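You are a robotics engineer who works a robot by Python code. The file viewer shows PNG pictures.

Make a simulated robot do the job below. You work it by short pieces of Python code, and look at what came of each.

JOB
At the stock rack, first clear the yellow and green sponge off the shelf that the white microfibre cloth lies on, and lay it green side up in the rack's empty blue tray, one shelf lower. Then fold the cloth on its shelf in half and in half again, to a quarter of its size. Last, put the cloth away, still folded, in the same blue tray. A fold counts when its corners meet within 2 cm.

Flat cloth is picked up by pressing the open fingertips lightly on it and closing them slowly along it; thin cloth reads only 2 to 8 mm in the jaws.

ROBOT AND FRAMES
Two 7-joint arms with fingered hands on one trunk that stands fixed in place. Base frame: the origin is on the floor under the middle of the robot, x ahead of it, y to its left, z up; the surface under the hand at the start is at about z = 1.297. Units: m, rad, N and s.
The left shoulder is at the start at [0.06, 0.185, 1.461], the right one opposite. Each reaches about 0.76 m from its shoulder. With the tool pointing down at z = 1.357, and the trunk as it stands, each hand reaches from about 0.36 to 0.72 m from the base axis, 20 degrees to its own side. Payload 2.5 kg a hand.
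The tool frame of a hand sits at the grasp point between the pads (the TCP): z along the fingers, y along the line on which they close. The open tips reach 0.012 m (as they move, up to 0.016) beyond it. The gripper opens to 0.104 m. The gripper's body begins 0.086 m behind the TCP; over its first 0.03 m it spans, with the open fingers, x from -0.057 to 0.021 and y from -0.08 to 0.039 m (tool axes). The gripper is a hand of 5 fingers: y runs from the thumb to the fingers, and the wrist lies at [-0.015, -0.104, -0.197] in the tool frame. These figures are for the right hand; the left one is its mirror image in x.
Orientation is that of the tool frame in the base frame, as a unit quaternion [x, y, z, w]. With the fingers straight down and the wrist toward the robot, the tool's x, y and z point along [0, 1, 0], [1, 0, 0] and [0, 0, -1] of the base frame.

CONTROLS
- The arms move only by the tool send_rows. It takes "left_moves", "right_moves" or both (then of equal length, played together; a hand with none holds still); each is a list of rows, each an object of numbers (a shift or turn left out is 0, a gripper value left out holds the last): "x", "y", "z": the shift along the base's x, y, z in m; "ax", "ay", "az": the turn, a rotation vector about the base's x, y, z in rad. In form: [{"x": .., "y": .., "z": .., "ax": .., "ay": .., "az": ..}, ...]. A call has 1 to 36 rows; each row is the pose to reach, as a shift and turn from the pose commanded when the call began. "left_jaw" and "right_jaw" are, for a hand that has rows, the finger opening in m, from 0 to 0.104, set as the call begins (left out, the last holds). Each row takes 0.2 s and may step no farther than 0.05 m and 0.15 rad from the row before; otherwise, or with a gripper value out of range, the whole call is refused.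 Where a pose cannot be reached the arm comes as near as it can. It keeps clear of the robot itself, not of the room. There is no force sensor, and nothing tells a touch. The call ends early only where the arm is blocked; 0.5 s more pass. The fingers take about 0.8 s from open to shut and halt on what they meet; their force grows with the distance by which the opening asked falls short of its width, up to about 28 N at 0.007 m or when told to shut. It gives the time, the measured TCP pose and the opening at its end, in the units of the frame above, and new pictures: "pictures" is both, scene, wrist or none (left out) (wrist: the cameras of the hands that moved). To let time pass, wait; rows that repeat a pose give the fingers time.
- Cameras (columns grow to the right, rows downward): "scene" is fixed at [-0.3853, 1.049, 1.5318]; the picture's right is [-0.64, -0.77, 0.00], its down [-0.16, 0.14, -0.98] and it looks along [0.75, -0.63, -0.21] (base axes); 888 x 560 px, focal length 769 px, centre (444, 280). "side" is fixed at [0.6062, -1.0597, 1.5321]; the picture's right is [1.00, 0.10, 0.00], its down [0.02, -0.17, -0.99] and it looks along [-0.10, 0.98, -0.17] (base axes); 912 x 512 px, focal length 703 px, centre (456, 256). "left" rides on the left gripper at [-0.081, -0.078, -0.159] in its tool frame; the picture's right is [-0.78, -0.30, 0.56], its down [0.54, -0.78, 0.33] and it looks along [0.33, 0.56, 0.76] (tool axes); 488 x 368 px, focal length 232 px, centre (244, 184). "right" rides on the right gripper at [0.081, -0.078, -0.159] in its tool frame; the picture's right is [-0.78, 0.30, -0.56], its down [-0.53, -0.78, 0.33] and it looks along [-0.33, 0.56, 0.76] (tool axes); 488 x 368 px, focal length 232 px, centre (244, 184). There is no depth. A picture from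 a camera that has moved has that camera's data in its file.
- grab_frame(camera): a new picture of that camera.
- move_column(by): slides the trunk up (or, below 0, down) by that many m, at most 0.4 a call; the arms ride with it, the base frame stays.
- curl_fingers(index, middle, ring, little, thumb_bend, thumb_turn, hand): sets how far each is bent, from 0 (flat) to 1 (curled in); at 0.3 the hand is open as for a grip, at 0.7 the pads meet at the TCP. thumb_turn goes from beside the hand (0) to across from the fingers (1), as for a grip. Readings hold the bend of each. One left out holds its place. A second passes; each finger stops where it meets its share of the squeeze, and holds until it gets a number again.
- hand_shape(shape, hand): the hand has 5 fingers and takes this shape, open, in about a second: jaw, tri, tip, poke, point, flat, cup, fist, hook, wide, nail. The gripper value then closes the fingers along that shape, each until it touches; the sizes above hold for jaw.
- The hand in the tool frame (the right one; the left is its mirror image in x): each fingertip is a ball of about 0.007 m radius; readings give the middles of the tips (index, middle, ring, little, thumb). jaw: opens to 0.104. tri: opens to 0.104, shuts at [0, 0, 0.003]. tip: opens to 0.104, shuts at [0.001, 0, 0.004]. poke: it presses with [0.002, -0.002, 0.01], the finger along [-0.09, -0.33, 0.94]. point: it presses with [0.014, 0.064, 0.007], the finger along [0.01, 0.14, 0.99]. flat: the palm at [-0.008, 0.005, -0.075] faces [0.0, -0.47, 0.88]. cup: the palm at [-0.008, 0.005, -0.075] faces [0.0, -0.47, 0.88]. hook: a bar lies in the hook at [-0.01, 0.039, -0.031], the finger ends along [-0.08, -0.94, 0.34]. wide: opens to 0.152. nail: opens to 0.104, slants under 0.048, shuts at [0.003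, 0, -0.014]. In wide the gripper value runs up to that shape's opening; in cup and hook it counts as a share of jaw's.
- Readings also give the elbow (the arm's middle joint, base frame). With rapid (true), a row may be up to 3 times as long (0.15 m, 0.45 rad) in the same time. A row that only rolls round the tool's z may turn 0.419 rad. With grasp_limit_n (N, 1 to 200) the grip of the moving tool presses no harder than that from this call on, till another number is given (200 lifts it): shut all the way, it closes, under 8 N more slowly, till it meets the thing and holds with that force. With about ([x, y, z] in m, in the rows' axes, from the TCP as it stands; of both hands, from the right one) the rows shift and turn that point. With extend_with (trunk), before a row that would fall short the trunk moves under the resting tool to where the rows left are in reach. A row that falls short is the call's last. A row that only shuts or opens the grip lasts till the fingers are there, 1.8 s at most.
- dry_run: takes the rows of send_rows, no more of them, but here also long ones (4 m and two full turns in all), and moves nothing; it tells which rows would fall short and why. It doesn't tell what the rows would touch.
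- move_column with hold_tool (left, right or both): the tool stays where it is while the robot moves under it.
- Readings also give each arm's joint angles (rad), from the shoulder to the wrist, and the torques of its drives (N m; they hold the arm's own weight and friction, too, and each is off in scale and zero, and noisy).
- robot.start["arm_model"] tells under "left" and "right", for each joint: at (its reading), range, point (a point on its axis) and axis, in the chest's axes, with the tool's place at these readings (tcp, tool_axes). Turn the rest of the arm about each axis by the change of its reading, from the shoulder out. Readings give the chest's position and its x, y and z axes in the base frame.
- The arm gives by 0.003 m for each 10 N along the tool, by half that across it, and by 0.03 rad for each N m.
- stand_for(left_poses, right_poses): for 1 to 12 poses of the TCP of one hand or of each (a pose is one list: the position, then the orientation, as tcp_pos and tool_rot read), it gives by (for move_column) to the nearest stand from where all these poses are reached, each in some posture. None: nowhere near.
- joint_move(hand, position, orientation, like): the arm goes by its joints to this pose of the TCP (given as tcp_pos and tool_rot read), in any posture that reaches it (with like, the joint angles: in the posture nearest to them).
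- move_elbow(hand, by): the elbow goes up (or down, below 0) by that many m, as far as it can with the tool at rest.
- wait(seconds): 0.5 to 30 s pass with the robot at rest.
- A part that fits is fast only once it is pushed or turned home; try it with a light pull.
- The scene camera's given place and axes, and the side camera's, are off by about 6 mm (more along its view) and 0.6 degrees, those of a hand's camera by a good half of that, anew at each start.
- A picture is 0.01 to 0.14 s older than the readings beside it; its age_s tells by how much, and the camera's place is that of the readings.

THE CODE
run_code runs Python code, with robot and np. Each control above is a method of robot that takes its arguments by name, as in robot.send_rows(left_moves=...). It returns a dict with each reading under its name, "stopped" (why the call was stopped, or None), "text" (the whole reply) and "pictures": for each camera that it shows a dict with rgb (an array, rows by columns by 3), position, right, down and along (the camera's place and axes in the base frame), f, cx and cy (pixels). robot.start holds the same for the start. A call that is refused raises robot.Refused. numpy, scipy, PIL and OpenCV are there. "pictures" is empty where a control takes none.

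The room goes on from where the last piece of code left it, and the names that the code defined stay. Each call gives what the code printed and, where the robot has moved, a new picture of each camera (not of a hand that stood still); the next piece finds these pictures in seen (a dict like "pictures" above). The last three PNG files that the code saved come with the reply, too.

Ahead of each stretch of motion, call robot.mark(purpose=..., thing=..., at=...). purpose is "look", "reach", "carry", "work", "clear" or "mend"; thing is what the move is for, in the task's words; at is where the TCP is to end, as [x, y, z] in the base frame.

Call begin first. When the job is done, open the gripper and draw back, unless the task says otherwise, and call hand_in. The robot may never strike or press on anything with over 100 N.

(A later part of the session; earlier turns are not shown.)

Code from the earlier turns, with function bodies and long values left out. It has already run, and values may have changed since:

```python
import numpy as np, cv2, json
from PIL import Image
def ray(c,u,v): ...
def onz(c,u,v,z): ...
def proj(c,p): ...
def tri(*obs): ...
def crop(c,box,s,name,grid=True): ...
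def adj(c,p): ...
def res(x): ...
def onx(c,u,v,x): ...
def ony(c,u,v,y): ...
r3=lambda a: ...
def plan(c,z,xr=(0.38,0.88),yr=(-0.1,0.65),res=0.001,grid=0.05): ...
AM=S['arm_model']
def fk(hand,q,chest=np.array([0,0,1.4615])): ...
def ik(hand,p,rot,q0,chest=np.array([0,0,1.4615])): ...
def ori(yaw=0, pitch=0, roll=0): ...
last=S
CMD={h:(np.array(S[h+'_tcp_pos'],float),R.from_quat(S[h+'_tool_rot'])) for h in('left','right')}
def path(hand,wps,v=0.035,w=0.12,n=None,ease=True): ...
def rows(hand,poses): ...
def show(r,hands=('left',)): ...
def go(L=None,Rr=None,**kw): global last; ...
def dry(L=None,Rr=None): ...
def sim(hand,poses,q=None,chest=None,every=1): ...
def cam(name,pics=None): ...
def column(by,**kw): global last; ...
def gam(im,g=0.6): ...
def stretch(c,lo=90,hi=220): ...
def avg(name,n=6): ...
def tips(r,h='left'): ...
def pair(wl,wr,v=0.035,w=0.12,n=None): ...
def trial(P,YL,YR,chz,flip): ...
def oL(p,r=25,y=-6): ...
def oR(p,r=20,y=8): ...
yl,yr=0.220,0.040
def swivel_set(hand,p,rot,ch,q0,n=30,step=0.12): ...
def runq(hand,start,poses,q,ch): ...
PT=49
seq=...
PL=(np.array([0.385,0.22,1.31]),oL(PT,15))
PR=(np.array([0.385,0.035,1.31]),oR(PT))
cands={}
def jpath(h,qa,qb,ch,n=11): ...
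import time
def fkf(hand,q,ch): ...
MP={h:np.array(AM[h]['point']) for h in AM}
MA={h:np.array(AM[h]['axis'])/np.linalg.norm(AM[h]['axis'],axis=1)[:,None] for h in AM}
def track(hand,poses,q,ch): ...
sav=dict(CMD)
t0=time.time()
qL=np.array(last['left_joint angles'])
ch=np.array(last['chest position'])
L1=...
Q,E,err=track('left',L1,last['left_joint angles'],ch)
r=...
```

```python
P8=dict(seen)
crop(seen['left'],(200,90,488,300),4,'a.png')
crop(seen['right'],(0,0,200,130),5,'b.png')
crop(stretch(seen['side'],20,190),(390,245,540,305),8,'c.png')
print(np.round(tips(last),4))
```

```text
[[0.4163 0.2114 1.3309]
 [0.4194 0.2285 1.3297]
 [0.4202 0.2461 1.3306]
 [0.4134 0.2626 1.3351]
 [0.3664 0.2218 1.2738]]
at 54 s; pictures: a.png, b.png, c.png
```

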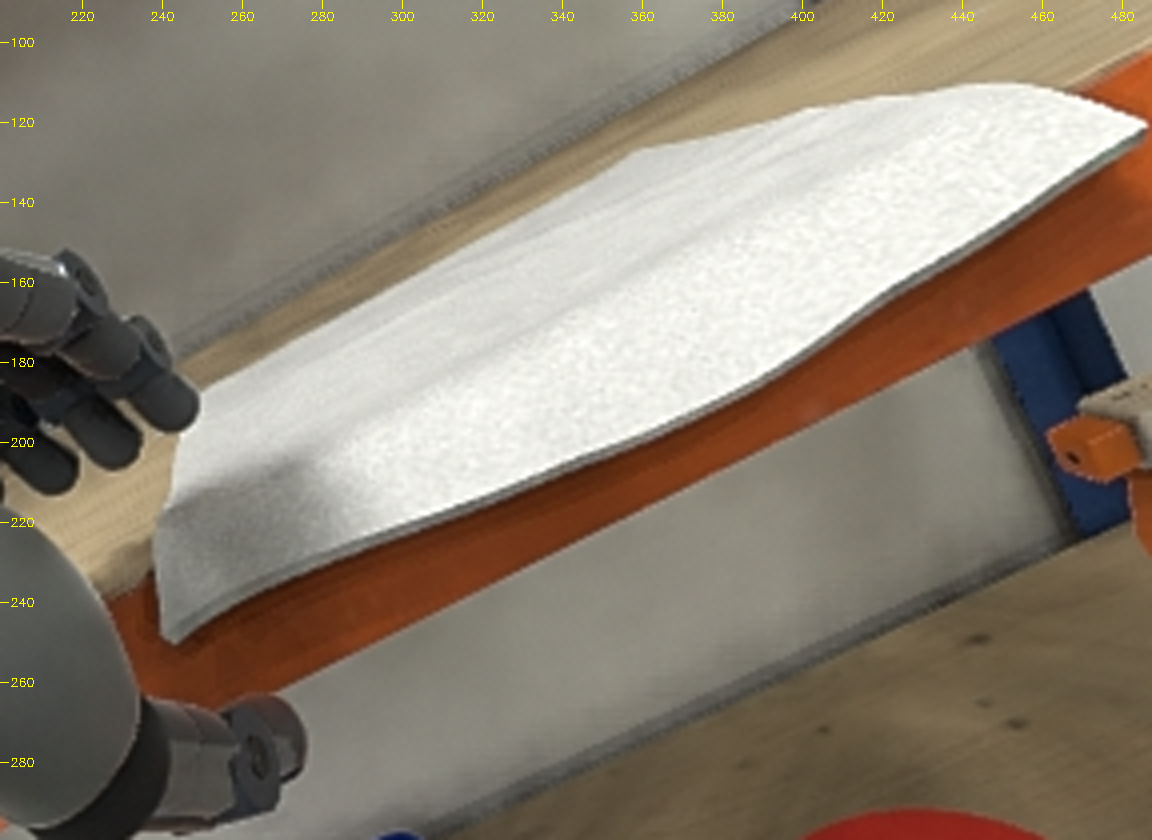

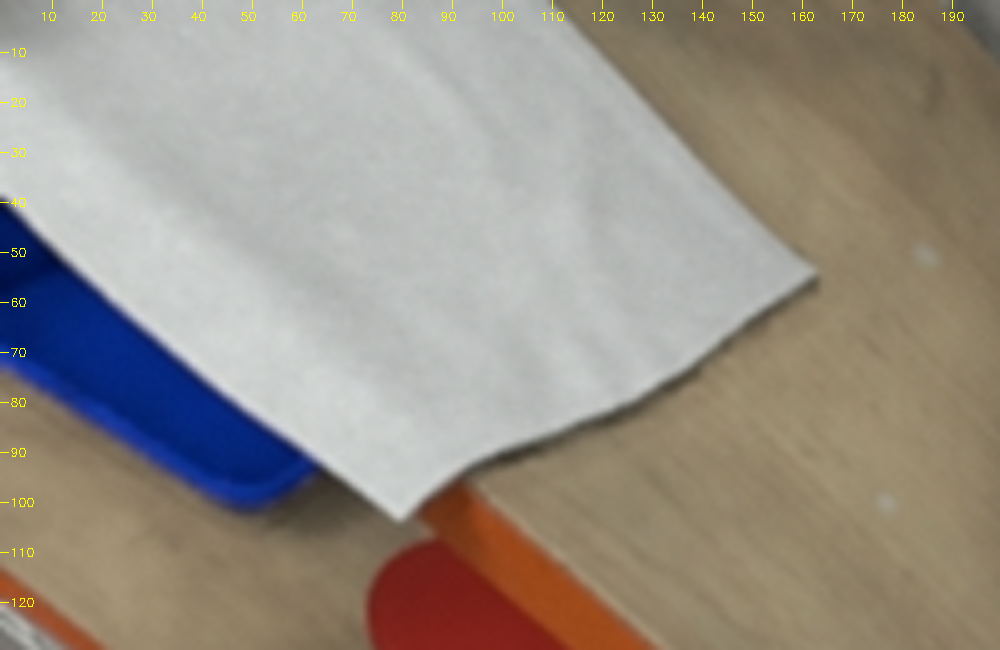

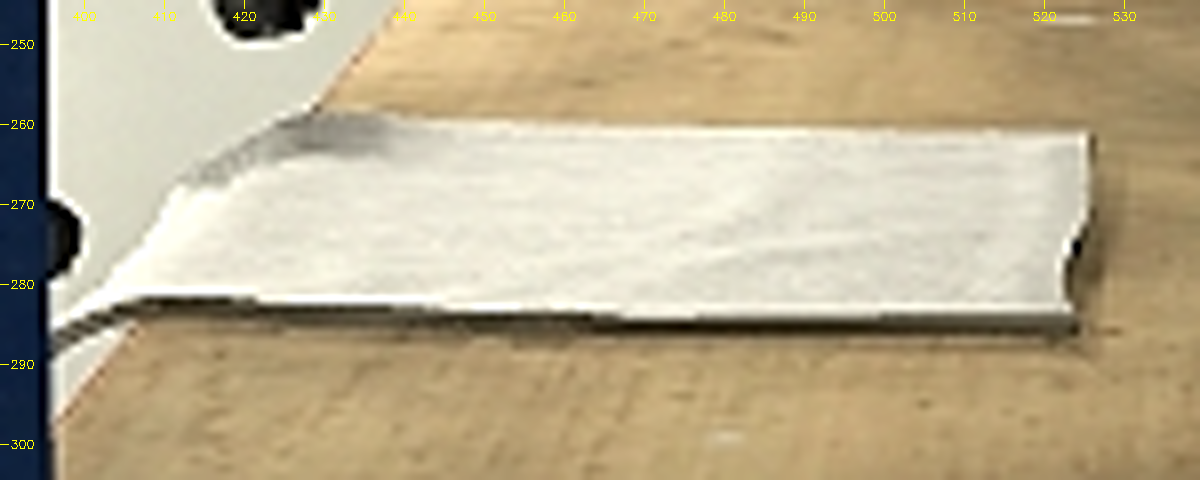

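```python
c1,c2,c3,c4=cam('left'),cam('scene'),cam('side'),cam('right')
print('B',tri((c1,486,120),(c4,79.5,103.5)))
print('C',tri((c1,242.5,249),(c2,515.5,274.5)))
print('A',tri((c1,359,126),(c4,163,53.5),(c3,524,283.3)))
print('D',tri((c2,428,246),(c3,525.5,261)),r3(onz(c2,428,246,1.302)),r3(onz(c3,525.5,261,1.302)))
print('left edge',r3(onz(c1,243,200,1.303)))
print('beam face', r3(onz(c4,95,96,1.297)),r3(onz(c4,130,130,1.297)))
PR=(np.array([0.378,0.03,1.322]),oR(PT))
qR,e,_=ik('right',*PR,np.array([0.13,0.56,-1.08,2.29,-0.91,-0.86,1.43]),ch);print(np.round(qR,2),e)
robot.mark(purpose='reach',thing='near corners of the white microfibre cloth',at=[0.425,0.04,1.30])
r=robot.joint_move(hand='right',position=[float(x) for x in PR[0]],orientation=[float(x) for x in PR[1].as_quat()],like=[float(x) for x in qR]);last=r
CMD['right']=PR;show(r,('left','right'));print(r['text'][:300])
```

```text
B (array([0.3993, 0.0195, 1.2909]), [0.0014, 0.0014])
C (array([0.4036, 0.2357, 1.2883]), [0.0007, 0.0007])
A (array([0.6099, 0.0198, 1.3049]), [0.0017, 0.0014, 0.0012])
D (array([0.6139, 0.2336, 1.3025]), [0.001, 0.001]) [0.62  0.229 1.302] [0.614 0.231 1.302]
left edge [0.539 0.236 1.303]
beam face [0.424 0.014 1.297] [ 0.419 -0.062  1.297]
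[ 0.13  0.58 -1.08  2.35 -0.88 -0.89  1.39] 5.232307487482025e-07
t 58.8 stopped None chest [0.0008, -0.0001, 1.5379]
left tcp [0.3899, 0.2206, 1.3056] cmd [0.39  0.22  1.305] roterr [0.004 0.003 0.001] w 0.059 elbow [0.0699, 0.4553, 1.516]
  q [-0.016, 1.546, -0.972, 2.347, -1.236, -0.967, 2.403] tau [3.24, 5.74, 3.2, 2.22, -0.78, -0.84, 0.01]
right tcp [0.3775, 0.0304, 1.3228] cmd [0.378 0.03  1.322] roterr [ 0.    -0.004 -0.001] w 0.1035 elbow [0.106, -0.3232, 1.3082]
  q [0.14, 0.588, -1.096, 2.347, -0.895, -0.895, 1.408] tau [4.64, -0.54, 1.41, 3.45, -0.86, 0.34, -0.06]
time: 58.8
left_tcp_pos: [0.3899, 0.2206, 1.3056]
left_tool_rot: [0.688, 0.592, 0.224, 0.354]
left_width: 0.059
left_shape: jaw
left_bend: [0.47, 0.47, 0.46, 0.48, 0.48, 0.99]
left_fingertips: [[-0.0065, 0.0371, 0.0049], [0.0109, 0.0374, 0.004], [0.0281, 0.0378, 0.0001], [0.0422, 0.0359, -0.0115], [
at 59 s; pictures: scene, right, side
```

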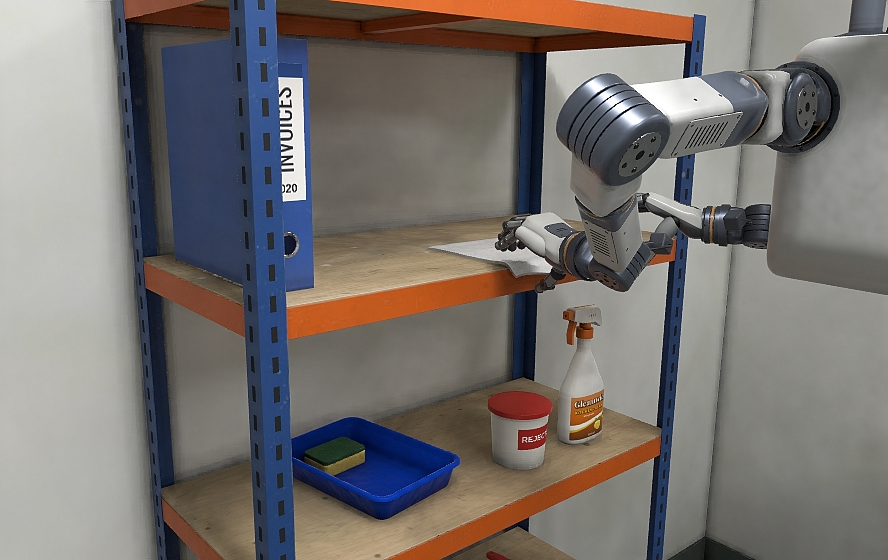

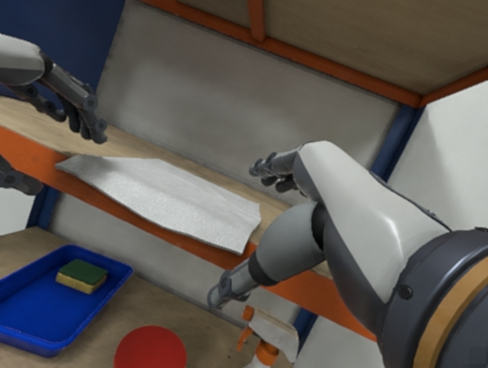

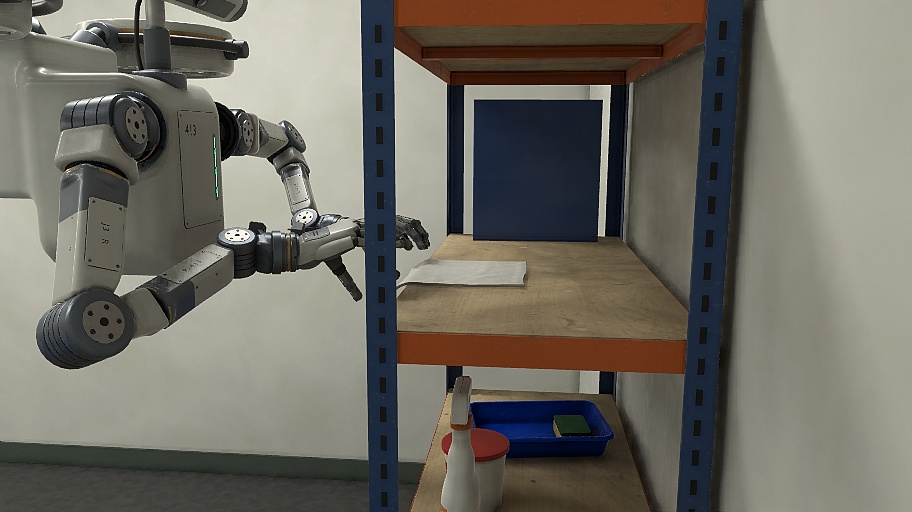

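```python
yl,yr=0.217,0.038
OL,OR=oL(PT,10,-4),oR(PT)
wl=[((0.392,0.219,1.301),OL),((0.402,yl,1.298),OL),((0.431,yl,1.298),OL)]
wr=[((0.385,0.033,1.305),OR),((0.402,yr,1.298),OR),((0.431,yr,1.298),OR)]
L1=[(np.array(p),o) for p,o in [wl[0],wl[1],((0.417,yl,1.298),OL),((0.429,yl,1.298),OL),((0.431,yl,1.301),OL),((0.431,yl,1.312),OL),((0.430,yl,1.323),OL),((0.430,yl,1.33),OL)]]
R1=[(np.array(p),o) for p,o in [wr[0],wr[1],((0.417,yr,1.298),OR),((0.429,yr,1.298),OR),((0.431,yr,1.301),OR),((0.431,yr,1.312),OR),((0.430,yr,1.323),OR),((0.430,yr,1.33),OR)]]
L1=[L1[0]]+L1;R1=[(np.array([0.38,0.031,1.315]),OR)]+R1
r=dry(L1,R1)
if 'would fall short' not in r['text']:
    r=go(L1,R1,right_jaw=0.06)
print(np.round(tips(r),4),np.round(tips(r,'right'),4))
```

```text
every row is in reach
left fingertips at the last pose, as now bent (base frame): [[0.456, 0.208, 1.356], [0.459, 0.225, 1.354], [0.461, 0.242, 1.355], [0.454, 0.258, 1.359], [0.407, 0.218, 1.299]]
right fingertips at the last pose, as now bent (base frame): [[0.467, 0.05, 1.373], [0.475, 0.035, 1.37], [0.479, 0.018, 1.368], [0.471, -0.004, 1.375], [0.393, 0.033, 1.284]]
t 61.1 stopped None chest [0.0008, -0.0001, 1.5378]
left tcp [0.4292, 0.2169, 1.3301] cmd [0.43  0.217 1.33 ] roterr [0.004 0.003 0.001] w 0.059 elbow [0.075, 0.4564, 1.5078]
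  q [0.103, 1.511, -0.869, 2.33, -1.026, -0.819, 2.293] tau [3.96, 5.38, 3.75, 1.7, -0.85, -0.74, 0.05]
right tcp [0.429, 0.0377, 1.3297] cmd [0.43  0.038 1.33 ] roterr [-0.003 -0.    -0.002] w 0.0604 elbow [0.142, -0.3056, 1.3105]
  q [0.309, 0.529, -1.049, 2.227, -0.698, -0.871, 1.365] tau [6.25, -0.91, 1.87, 3.2, -0.94, 0.42, -0.05]
[[0.4558 0.2077 1.3556]
 [0.4588 0.2248 1.3545]
 [0.4597 0.2424 1.3554]
 [0.4528 0.2588 1.3599]
 [0.4057 0.2181 1.2987]] [[ 4.5340e-01  4.8800e-02  1.3569e+00]
 [ 4.5950e-01  3.3300e-02  1.3527e+00]
 [ 4.6340e-01  1.6100e-02  1.3527e+00]
 [ 4.6080e-01 -8.0000e-04  1.3546e+00]
 [ 4.0570e-01  3.5400e-02  1.2991e+00]]
at 61 s; pictures: scene, right, left, side
```

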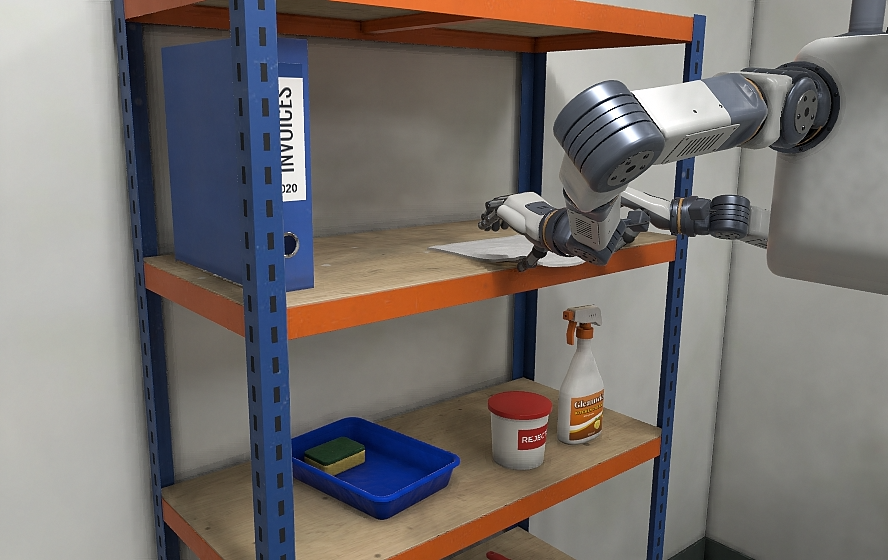

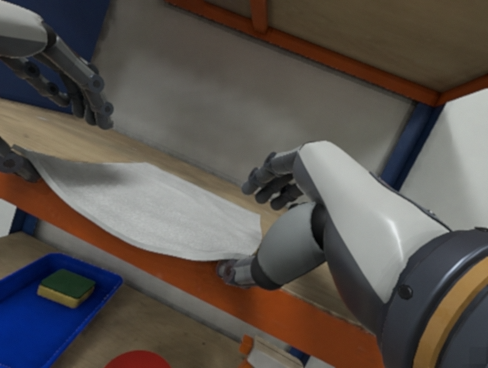

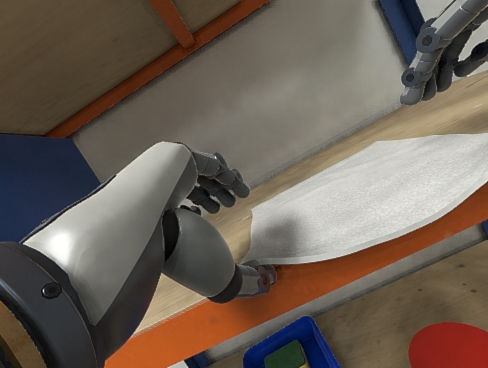

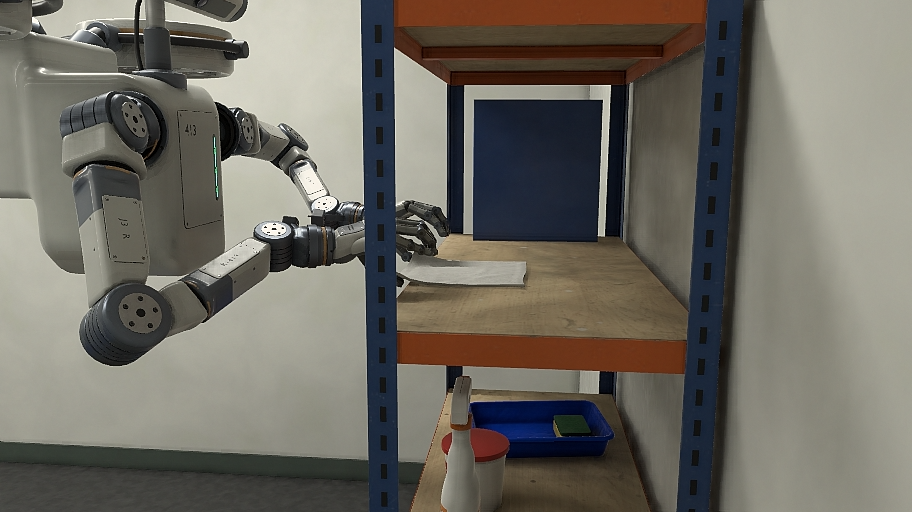

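```python
P9=dict(seen)
def gm(c,g=0.7):
    d=dict(c);d['rgb']=gam(np.array(c['rgb']),g);return d
crop(gm(seen['left']),(200,170,340,310),6,'a.png')
crop(gm(seen['right']),(170,170,310,310),6,'b.png')
crop(gm(seen['scene']),(470,200,600,290),8,'c.png')
```

```text
at 61 s; pictures: a.png, b.png, c.png
```

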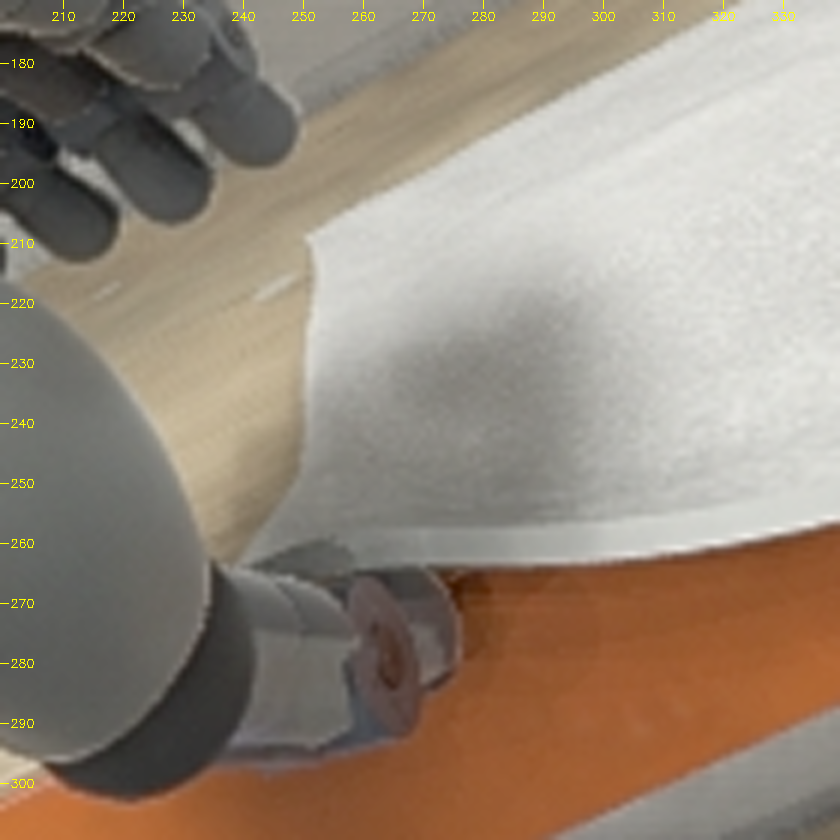

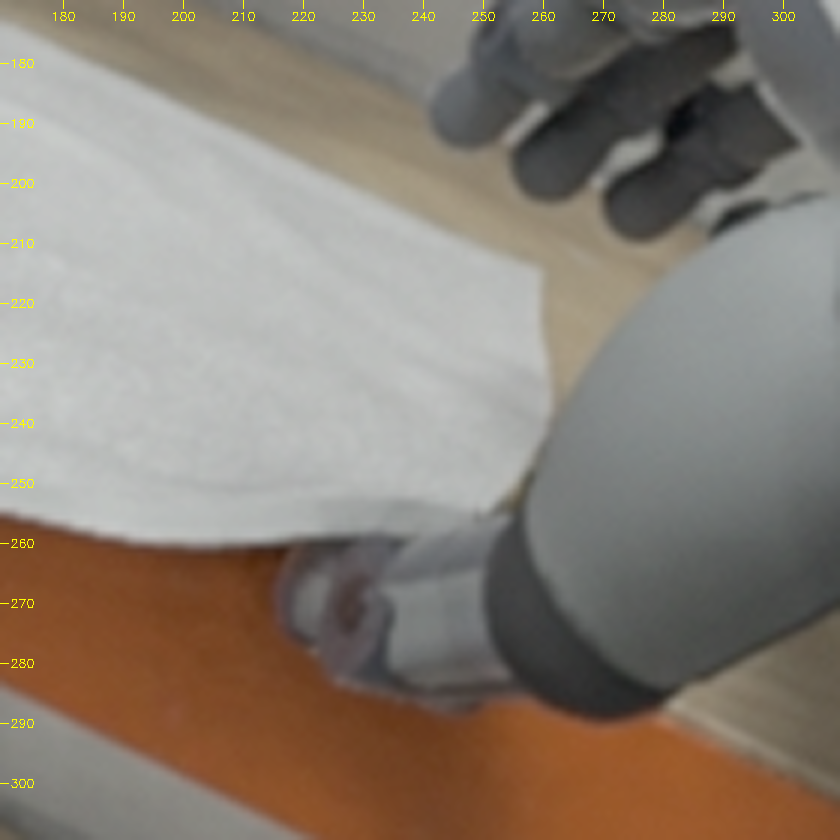

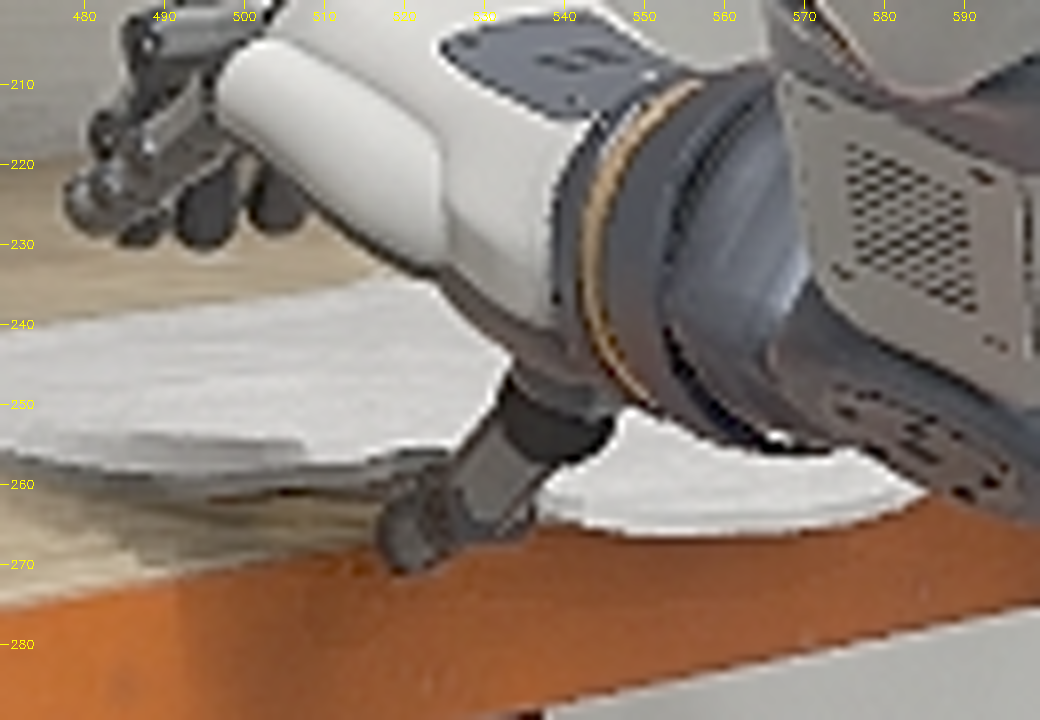

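```python
L1=[(np.array([0.434,yl,1.329]),OL)]*3;R1=[(np.array([0.434,yr,1.329]),OR)]*3
r=go(L1,R1,left_jaw=0.0,right_jaw=0.0,grasp_limit_n=14)
print(r['left_fingertips'],r['right_fingertips'],r['left_bend'],r['right_bend'])
pl=robot.grab_frame(camera='left')['pictures']['left'];pr=robot.grab_frame(camera='right')['pictures']['right']
crop(gm(pl),(200,170,340,310),6,'a.png')
crop(gm(pr),(170,170,310,310),6,'b.png')
```

```text
t 62.3 stopped None chest [0.001, 0.0001, 1.5378]
left tcp [0.4338, 0.2171, 1.3298] cmd [0.434 0.217 1.329] roterr [0.004 0.003 0.001] w 0.0335 elbow [0.0781, 0.4499, 1.5026]
  q [0.11, 1.497, -0.862, 2.316, -1.016, -0.803, 2.285] tau [4.22, 6.25, 3.79, 1.98, -0.76, -0.74, 0.0]
right tcp [0.4354, 0.0361, 1.3294] cmd [0.434 0.038 1.329] roterr [-0.003 -0.    -0.002] w 0.0383 elbow [0.1446, -0.3065, 1.3108]
  q [0.318, 0.527, -1.044, 2.211, -0.691, -0.86, 1.368] tau [6.07, -1.12, 2.16, 2.82, -1.03, 0.55, 0.0]
[[-0.0066, 0.0216, 0.0042], [0.011, 0.0216, 0.0037], [0.0282, 0.0223, -0.0002], [0.0423, 0.0255, -0.0122], [-0.0003, -0.0268, 0.0031]] [[0.0062, 0.0211, 0.0041], [-0.0104, 0.0218, 0.0039], [-0.0265, 0.0227, 0.0], [-0.0434, 0.0432, -0.0125], [0.0003, -0.0326, 0.0027]] [0.59, 0.59, 0.59, 0.57, 0.56, 1.0] [0.59, 0.59, 0.58, 0.44, 0.51, 1.0]
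at 63 s; pictures: scene, right, left, side, a.png, b.png
```

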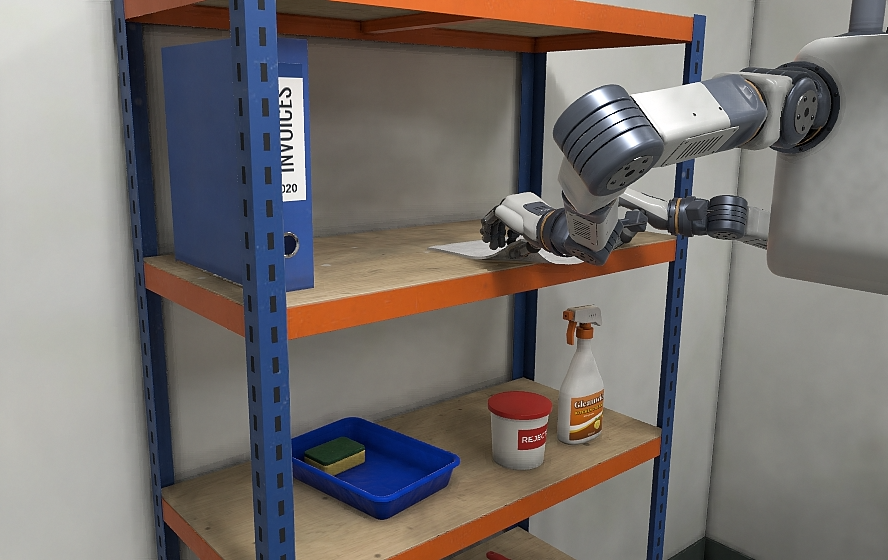

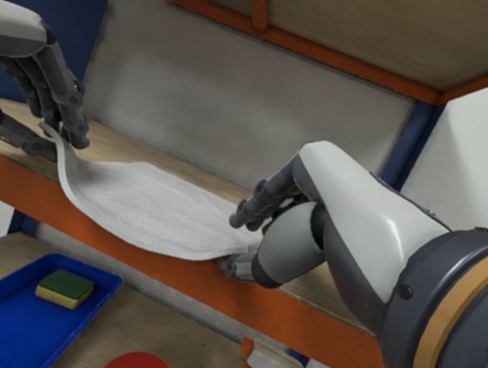

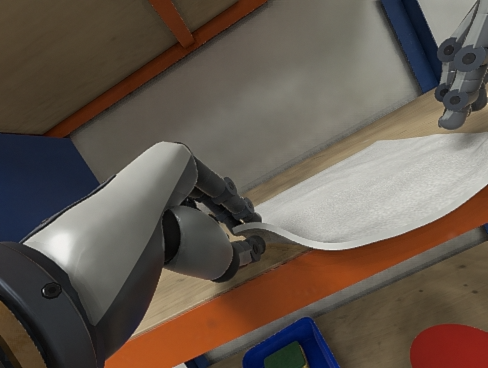

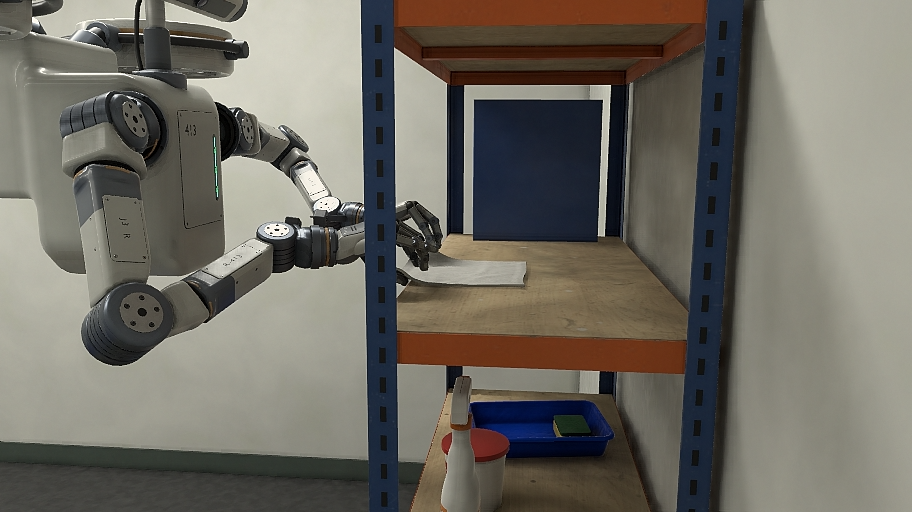

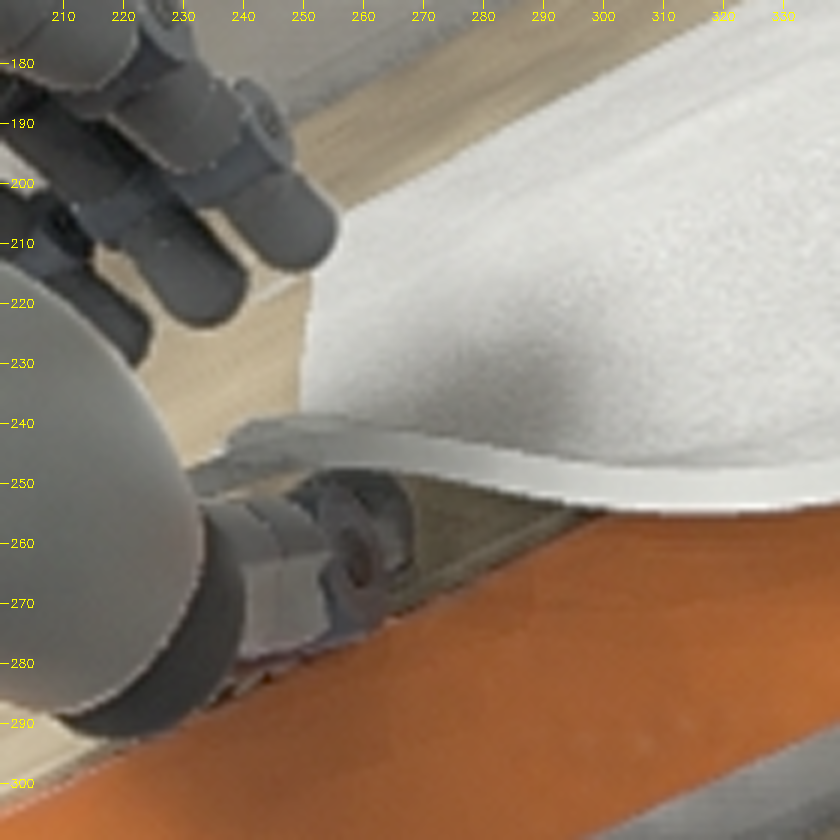

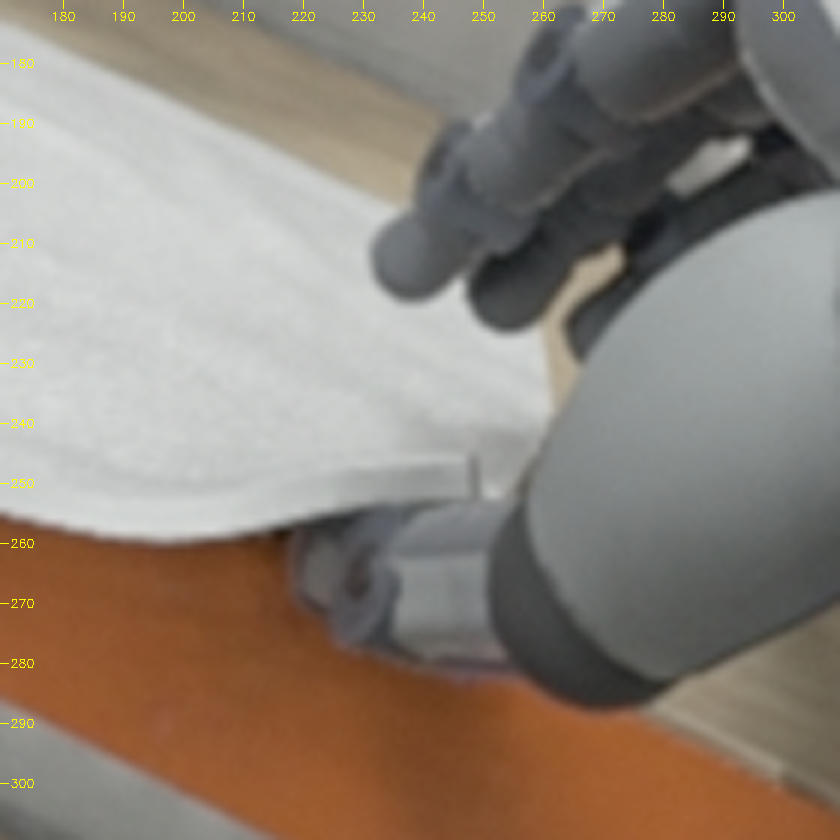

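```python
r=robot.wait(seconds=0.5);last=r
show(r,('left','right'))
print(r['left_fingertips'],r['right_fingertips'],r['left_bend'],r['right_bend'])
print(np.round(tips(r),4),np.round(tips(r,'right'),4))
pl=robot.grab_frame(camera='left')['pictures']['left'];pr=robot.grab_frame(camera='right')['pictures']['right']
crop(gm(pl),(200,170,340,310),6,'a.png')
crop(gm(pr),(170,170,310,310),6,'b.png')
```

```text
t 65.3 stopped None chest [0.0008, -0.0, 1.5378]
left tcp [0.4336, 0.217, 1.3299] cmd [0.434 0.217 1.329] roterr [0.004 0.003 0.001] w 0.0002 elbow [0.0781, 0.4499, 1.5026]
  q [0.11, 1.497, -0.862, 2.318, -1.016, -0.803, 2.285] tau [4.16, 5.88, 3.91, 1.96, -0.75, -0.72, 0.01]
right tcp [0.435, 0.0362, 1.3294] cmd [0.434 0.038 1.329] roterr [-0.003 -0.    -0.002] w 0.0001 elbow [0.1446, -0.3065, 1.3108]
  q [0.318, 0.527, -1.044, 2.211, -0.691, -0.859, 1.37] tau [5.71, -0.15, 2.2, 2.92, -0.94, 0.51, -0.01]
[[-0.0112, 0.0032, 0.0047], [0.0108, -0.0003, 0.0044], [0.028, -0.0005, 0.0003], [0.0433, 0.0018, -0.0124], [-0.0016, -0.0083, 0.0029]] [[0.0023, 0.0022, 0.0042], [-0.0112, 0.0003, 0.0037], [-0.0272, 0.0, 0.0005], [-0.0432, 0.0022, -0.0124], [-0.0016, -0.0115, 0.0029]] [0.69, 0.71, 0.72, 0.72, 0.7, 1.0] [0.7, 0.72, 0.72, 0.72, 0.68, 1.0]
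[[0.4369 0.2049 1.3305]
 [0.4387 0.2266 1.3256]
 [0.439  0.2442 1.3262]
 [0.4343 0.2618 1.3345]
 [0.4299 0.2152 1.3219]] [[ 0.4383  0.0403  1.329 ]
 [ 0.4419  0.0278  1.3249]
 [ 0.4458  0.012   1.3231]
 [ 0.4449 -0.0077  1.3291]
 [ 0.43    0.035   1.3186]]
at 65 s; pictures: scene, right, side, a.png, b.png
```

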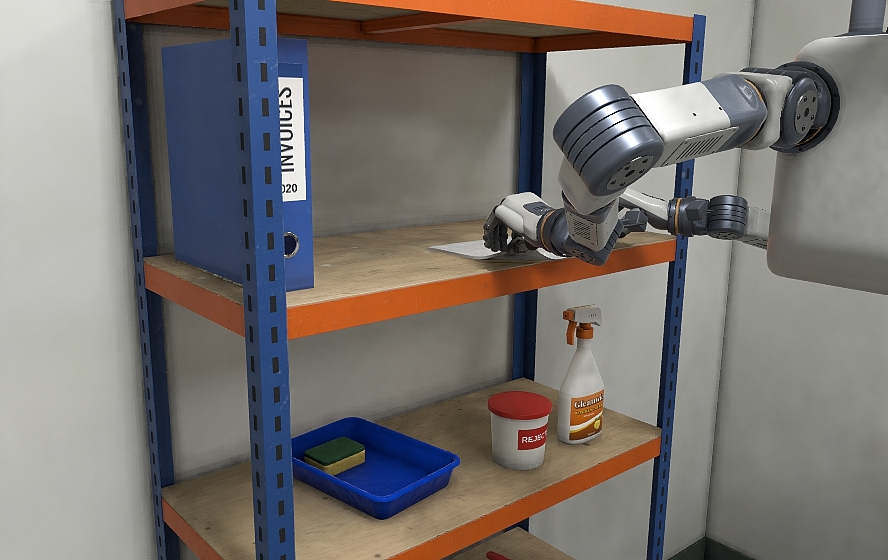

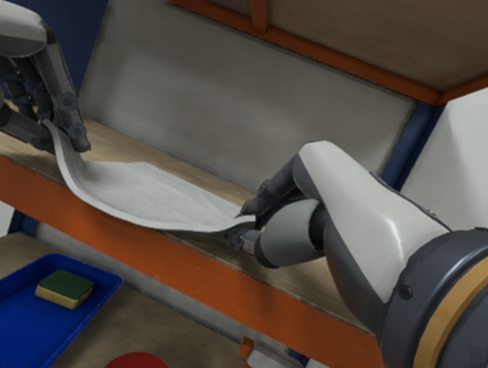

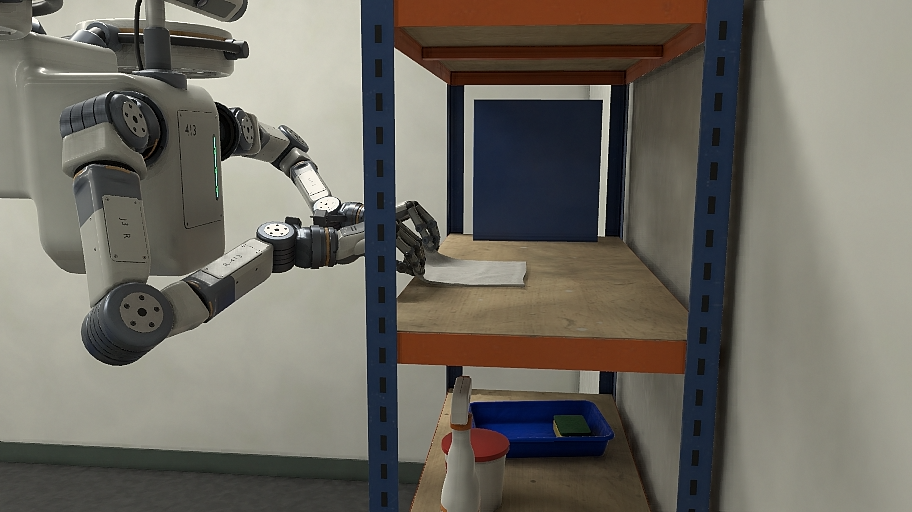

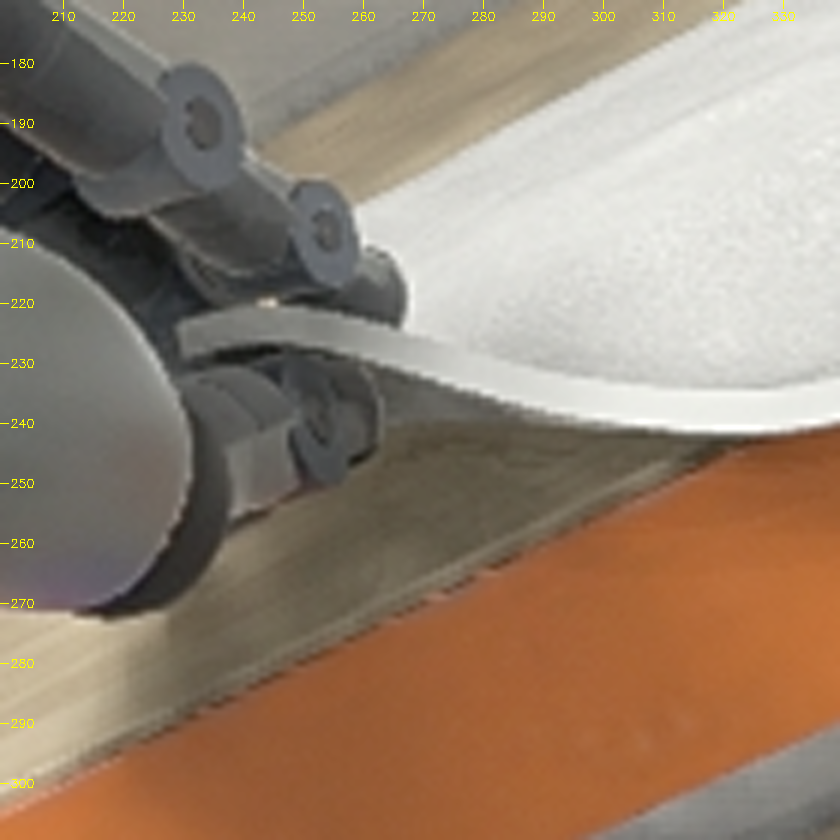

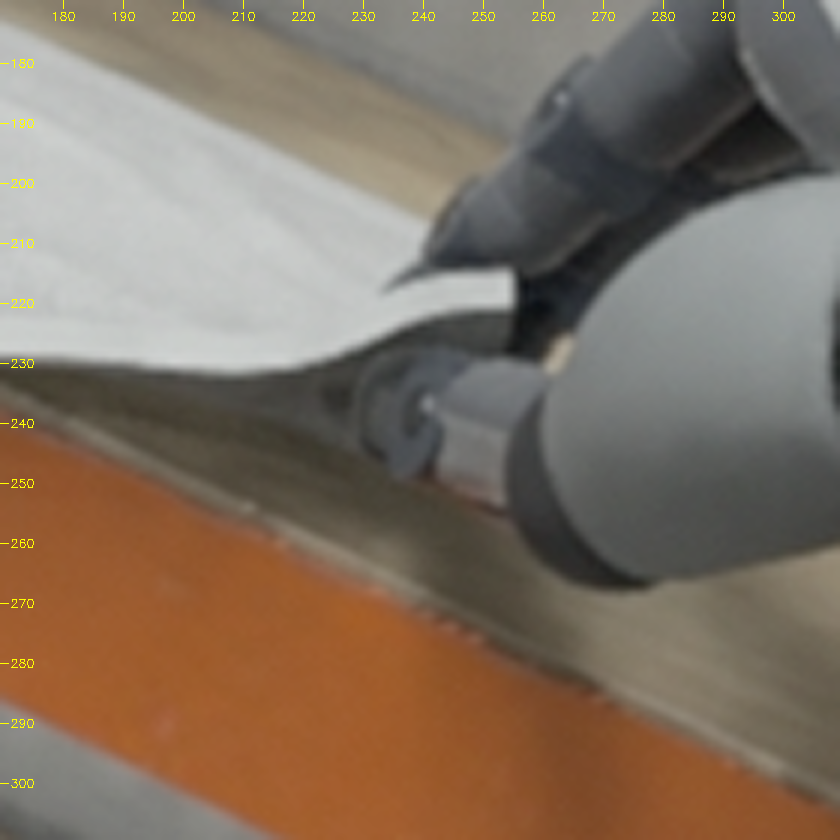

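```python
P10={'left':pl,'right':pr,'scene':seen['scene'],'side':seen['side']}
c1,c4=cam('left',P10),cam('right',P10)
crop(gm(pr),(0,90,130,220),6,'a.png')
pC,_=tri((c1,229.5,226),(c4,44,121));print('C',pC,_,CMD['left'][1].inv().apply(pC-np.array(last['left_tcp_pos'])))
robot.mark(purpose='work',thing='white microfibre cloth, first fold',at=[0.585,0.217,1.327])
seq=[(0.447,1.352,41,1),(0.475,1.372,27,.95),(0.51,1.377,12,.85),(0.545,1.367,-2,.7),(0.568,1.35,-10,.6)]
L2,R2=pair([((x,yl,z),oL(p,10*k,-4)) for x,z,p,k in seq],[((x,yr,z),oR(p,20*k)) for x,z,p,k in seq],v=0.016,w=0.09)
print(len(L2))
for h,Pp in(('left',L2),('right',R2)):
    Q,E,err=track(h,Pp,last[h+'_joint angles'],ch);print(np.round(Q[::3],2),r3(E[-1]),err.max())
r=dry(L2,R2)
if 'would fall short' not in r['text']:
    r=go(L2,R2)
    print(r['left_fingertips'],r['right_fingertips'])
```

```text
C [0.4185 0.2236 1.3427] [0.0002, 0.0002] [ 0.00195393 -0.00052412 -0.02076818]
14
[[ 0.14  1.52 -0.84  2.34 -0.91 -0.77  2.24]
 [ 0.38  1.51 -0.68  2.35  0.09 -0.62  1.54]
 [ 0.77  1.25 -0.71  2.13  0.86 -0.94  0.86]
 [ 1.05  0.96 -0.79  1.78  1.05 -1.28  0.61]
 [ 1.21  0.73 -0.88  1.36  1.09 -1.44  0.43]] [0.27  0.346 1.478] 0.00011579606315540137
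[[ 0.36  0.53 -1.04  2.23 -0.59 -0.91  1.32]
 [ 0.65  0.47 -0.97  2.24 -0.03 -1.2   1.14]
 [ 0.88  0.36 -0.88  2.02  0.38 -1.38  1.04]
 [ 1.07  0.23 -0.84  1.64  0.63 -1.49  0.9 ]
 [ 1.22  0.08 -0.84  1.17  0.75 -1.5   0.72]] [ 0.321 -0.185  1.463] 0.00018031734164499443
every row is in reach
left fingertips at the last pose, as now bent (base frame): [[0.57, 0.205, 1.347], [0.568, 0.227, 1.345], [0.569, 0.245, 1.347], [0.574, 0.26, 1.357], [0.56, 0.216, 1.348]]
right fingertips at the last pose, as now bent (base frame): [[0.569, 0.041, 1.346], [0.568, 0.028, 1.344], [0.571, 0.012, 1.344], [0.577, -0.006, 1.352], [0.557, 0.036, 1.349]]
t 68.6 stopped None chest [0.0008, -0.0, 1.5377]
left tcp [0.5678, 0.2176, 1.3495] cmd [0.568 0.217 1.35 ] roterr [0.007 0.002 0.003] w 0.0002 elbow [0.2687, 0.3433, 1.4806]
  q [1.248, 0.696, -0.916, 1.293, 1.096, -1.442, 0.414] tau [10.9, 1.89, 4.17, 1.8, -0.27, 0.57, 0.04]
right tcp [0.5681, 0.0375, 1.3489] cmd [0.568 0.038 1.35 ] roterr [-0.002  0.004 -0.001] w 0.0001 elbow [0.3203, -0.182, 1.463]
  q [1.243, 0.049, -0.84, 1.086, 0.763, -1.494, 0.689] tau [13.5, -0.48, 2.47, 2.21, -0.27, 0.7, -0.03]
[[-0.0108, 0.0024, 0.0047], [0.0108, -0.0003, 0.0044], [0.028, -0.0005, 0.0003], [0.0433, 0.0018, -0.0124], [-0.0009, -0.0081, 0.0033]] [[0.0022, 0.0006, 0.0022], [-0.0112, 0.0003, 0.0037], [-0.0272, 0.0, 0.0005], [-0.0432, 0.0022, -0.0124], [-0.0009, -0.012, 0.0022]]
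at 69 s; pictures: scene, right, left, side, a.png
```

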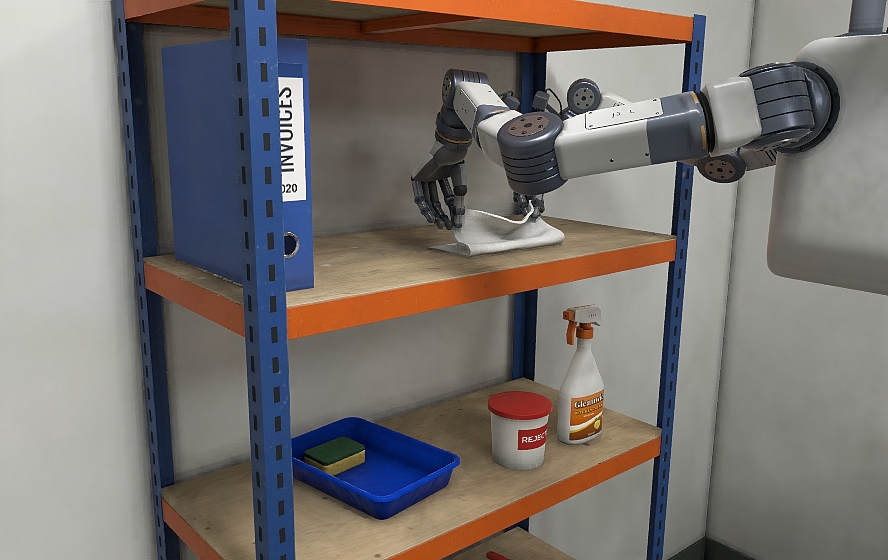

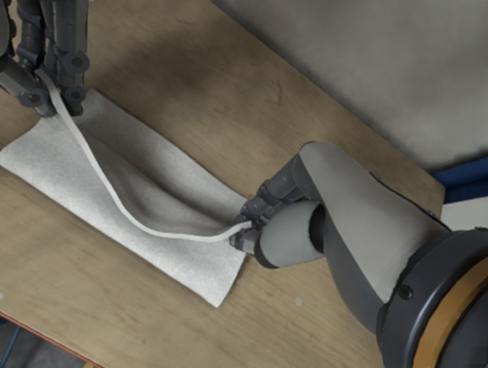

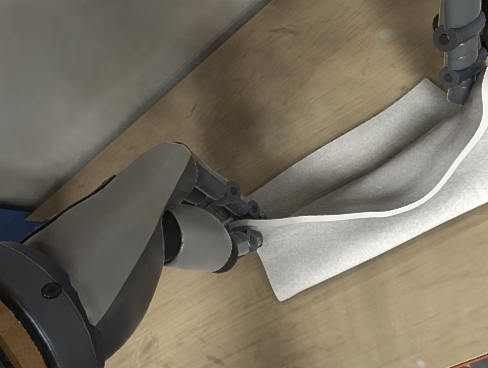

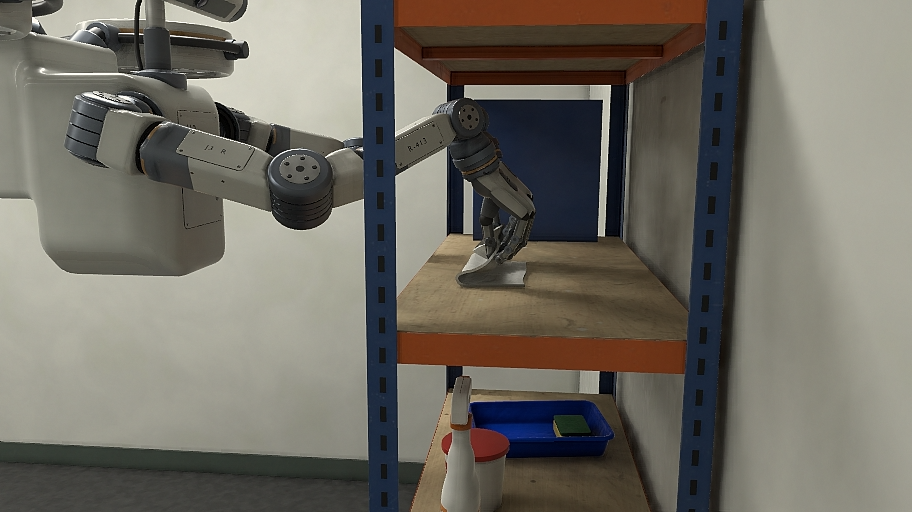

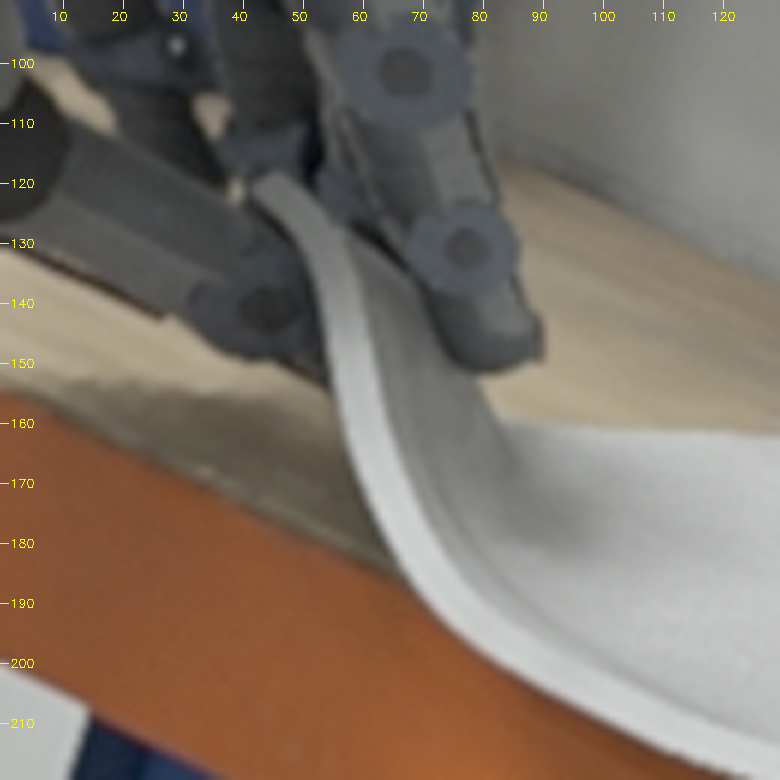

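```python
P11=dict(seen)
crop(gm(seen['left']),(200,50,488,320),4,'a.png')
crop(gm(seen['right']),(0,50,300,320),4,'b.png')
im1=cv2.resize(gam(seen['side']['rgb'][225:300,445:545],.7),None,fx=7,fy=7,interpolation=cv2.INTER_CUBIC)
im2=cv2.resize(gam(seen['scene']['rgb'][190:265,420:580],.7),None,fx=7,fy=7,interpolation=cv2.INTER_CUBIC)
Image.fromarray(np.vstack([np.pad(im1,((0,0),(0,420),(0,0))),im2])).save('c.png')
```

```text
at 69 s; pictures: a.png, b.png, c.png
```

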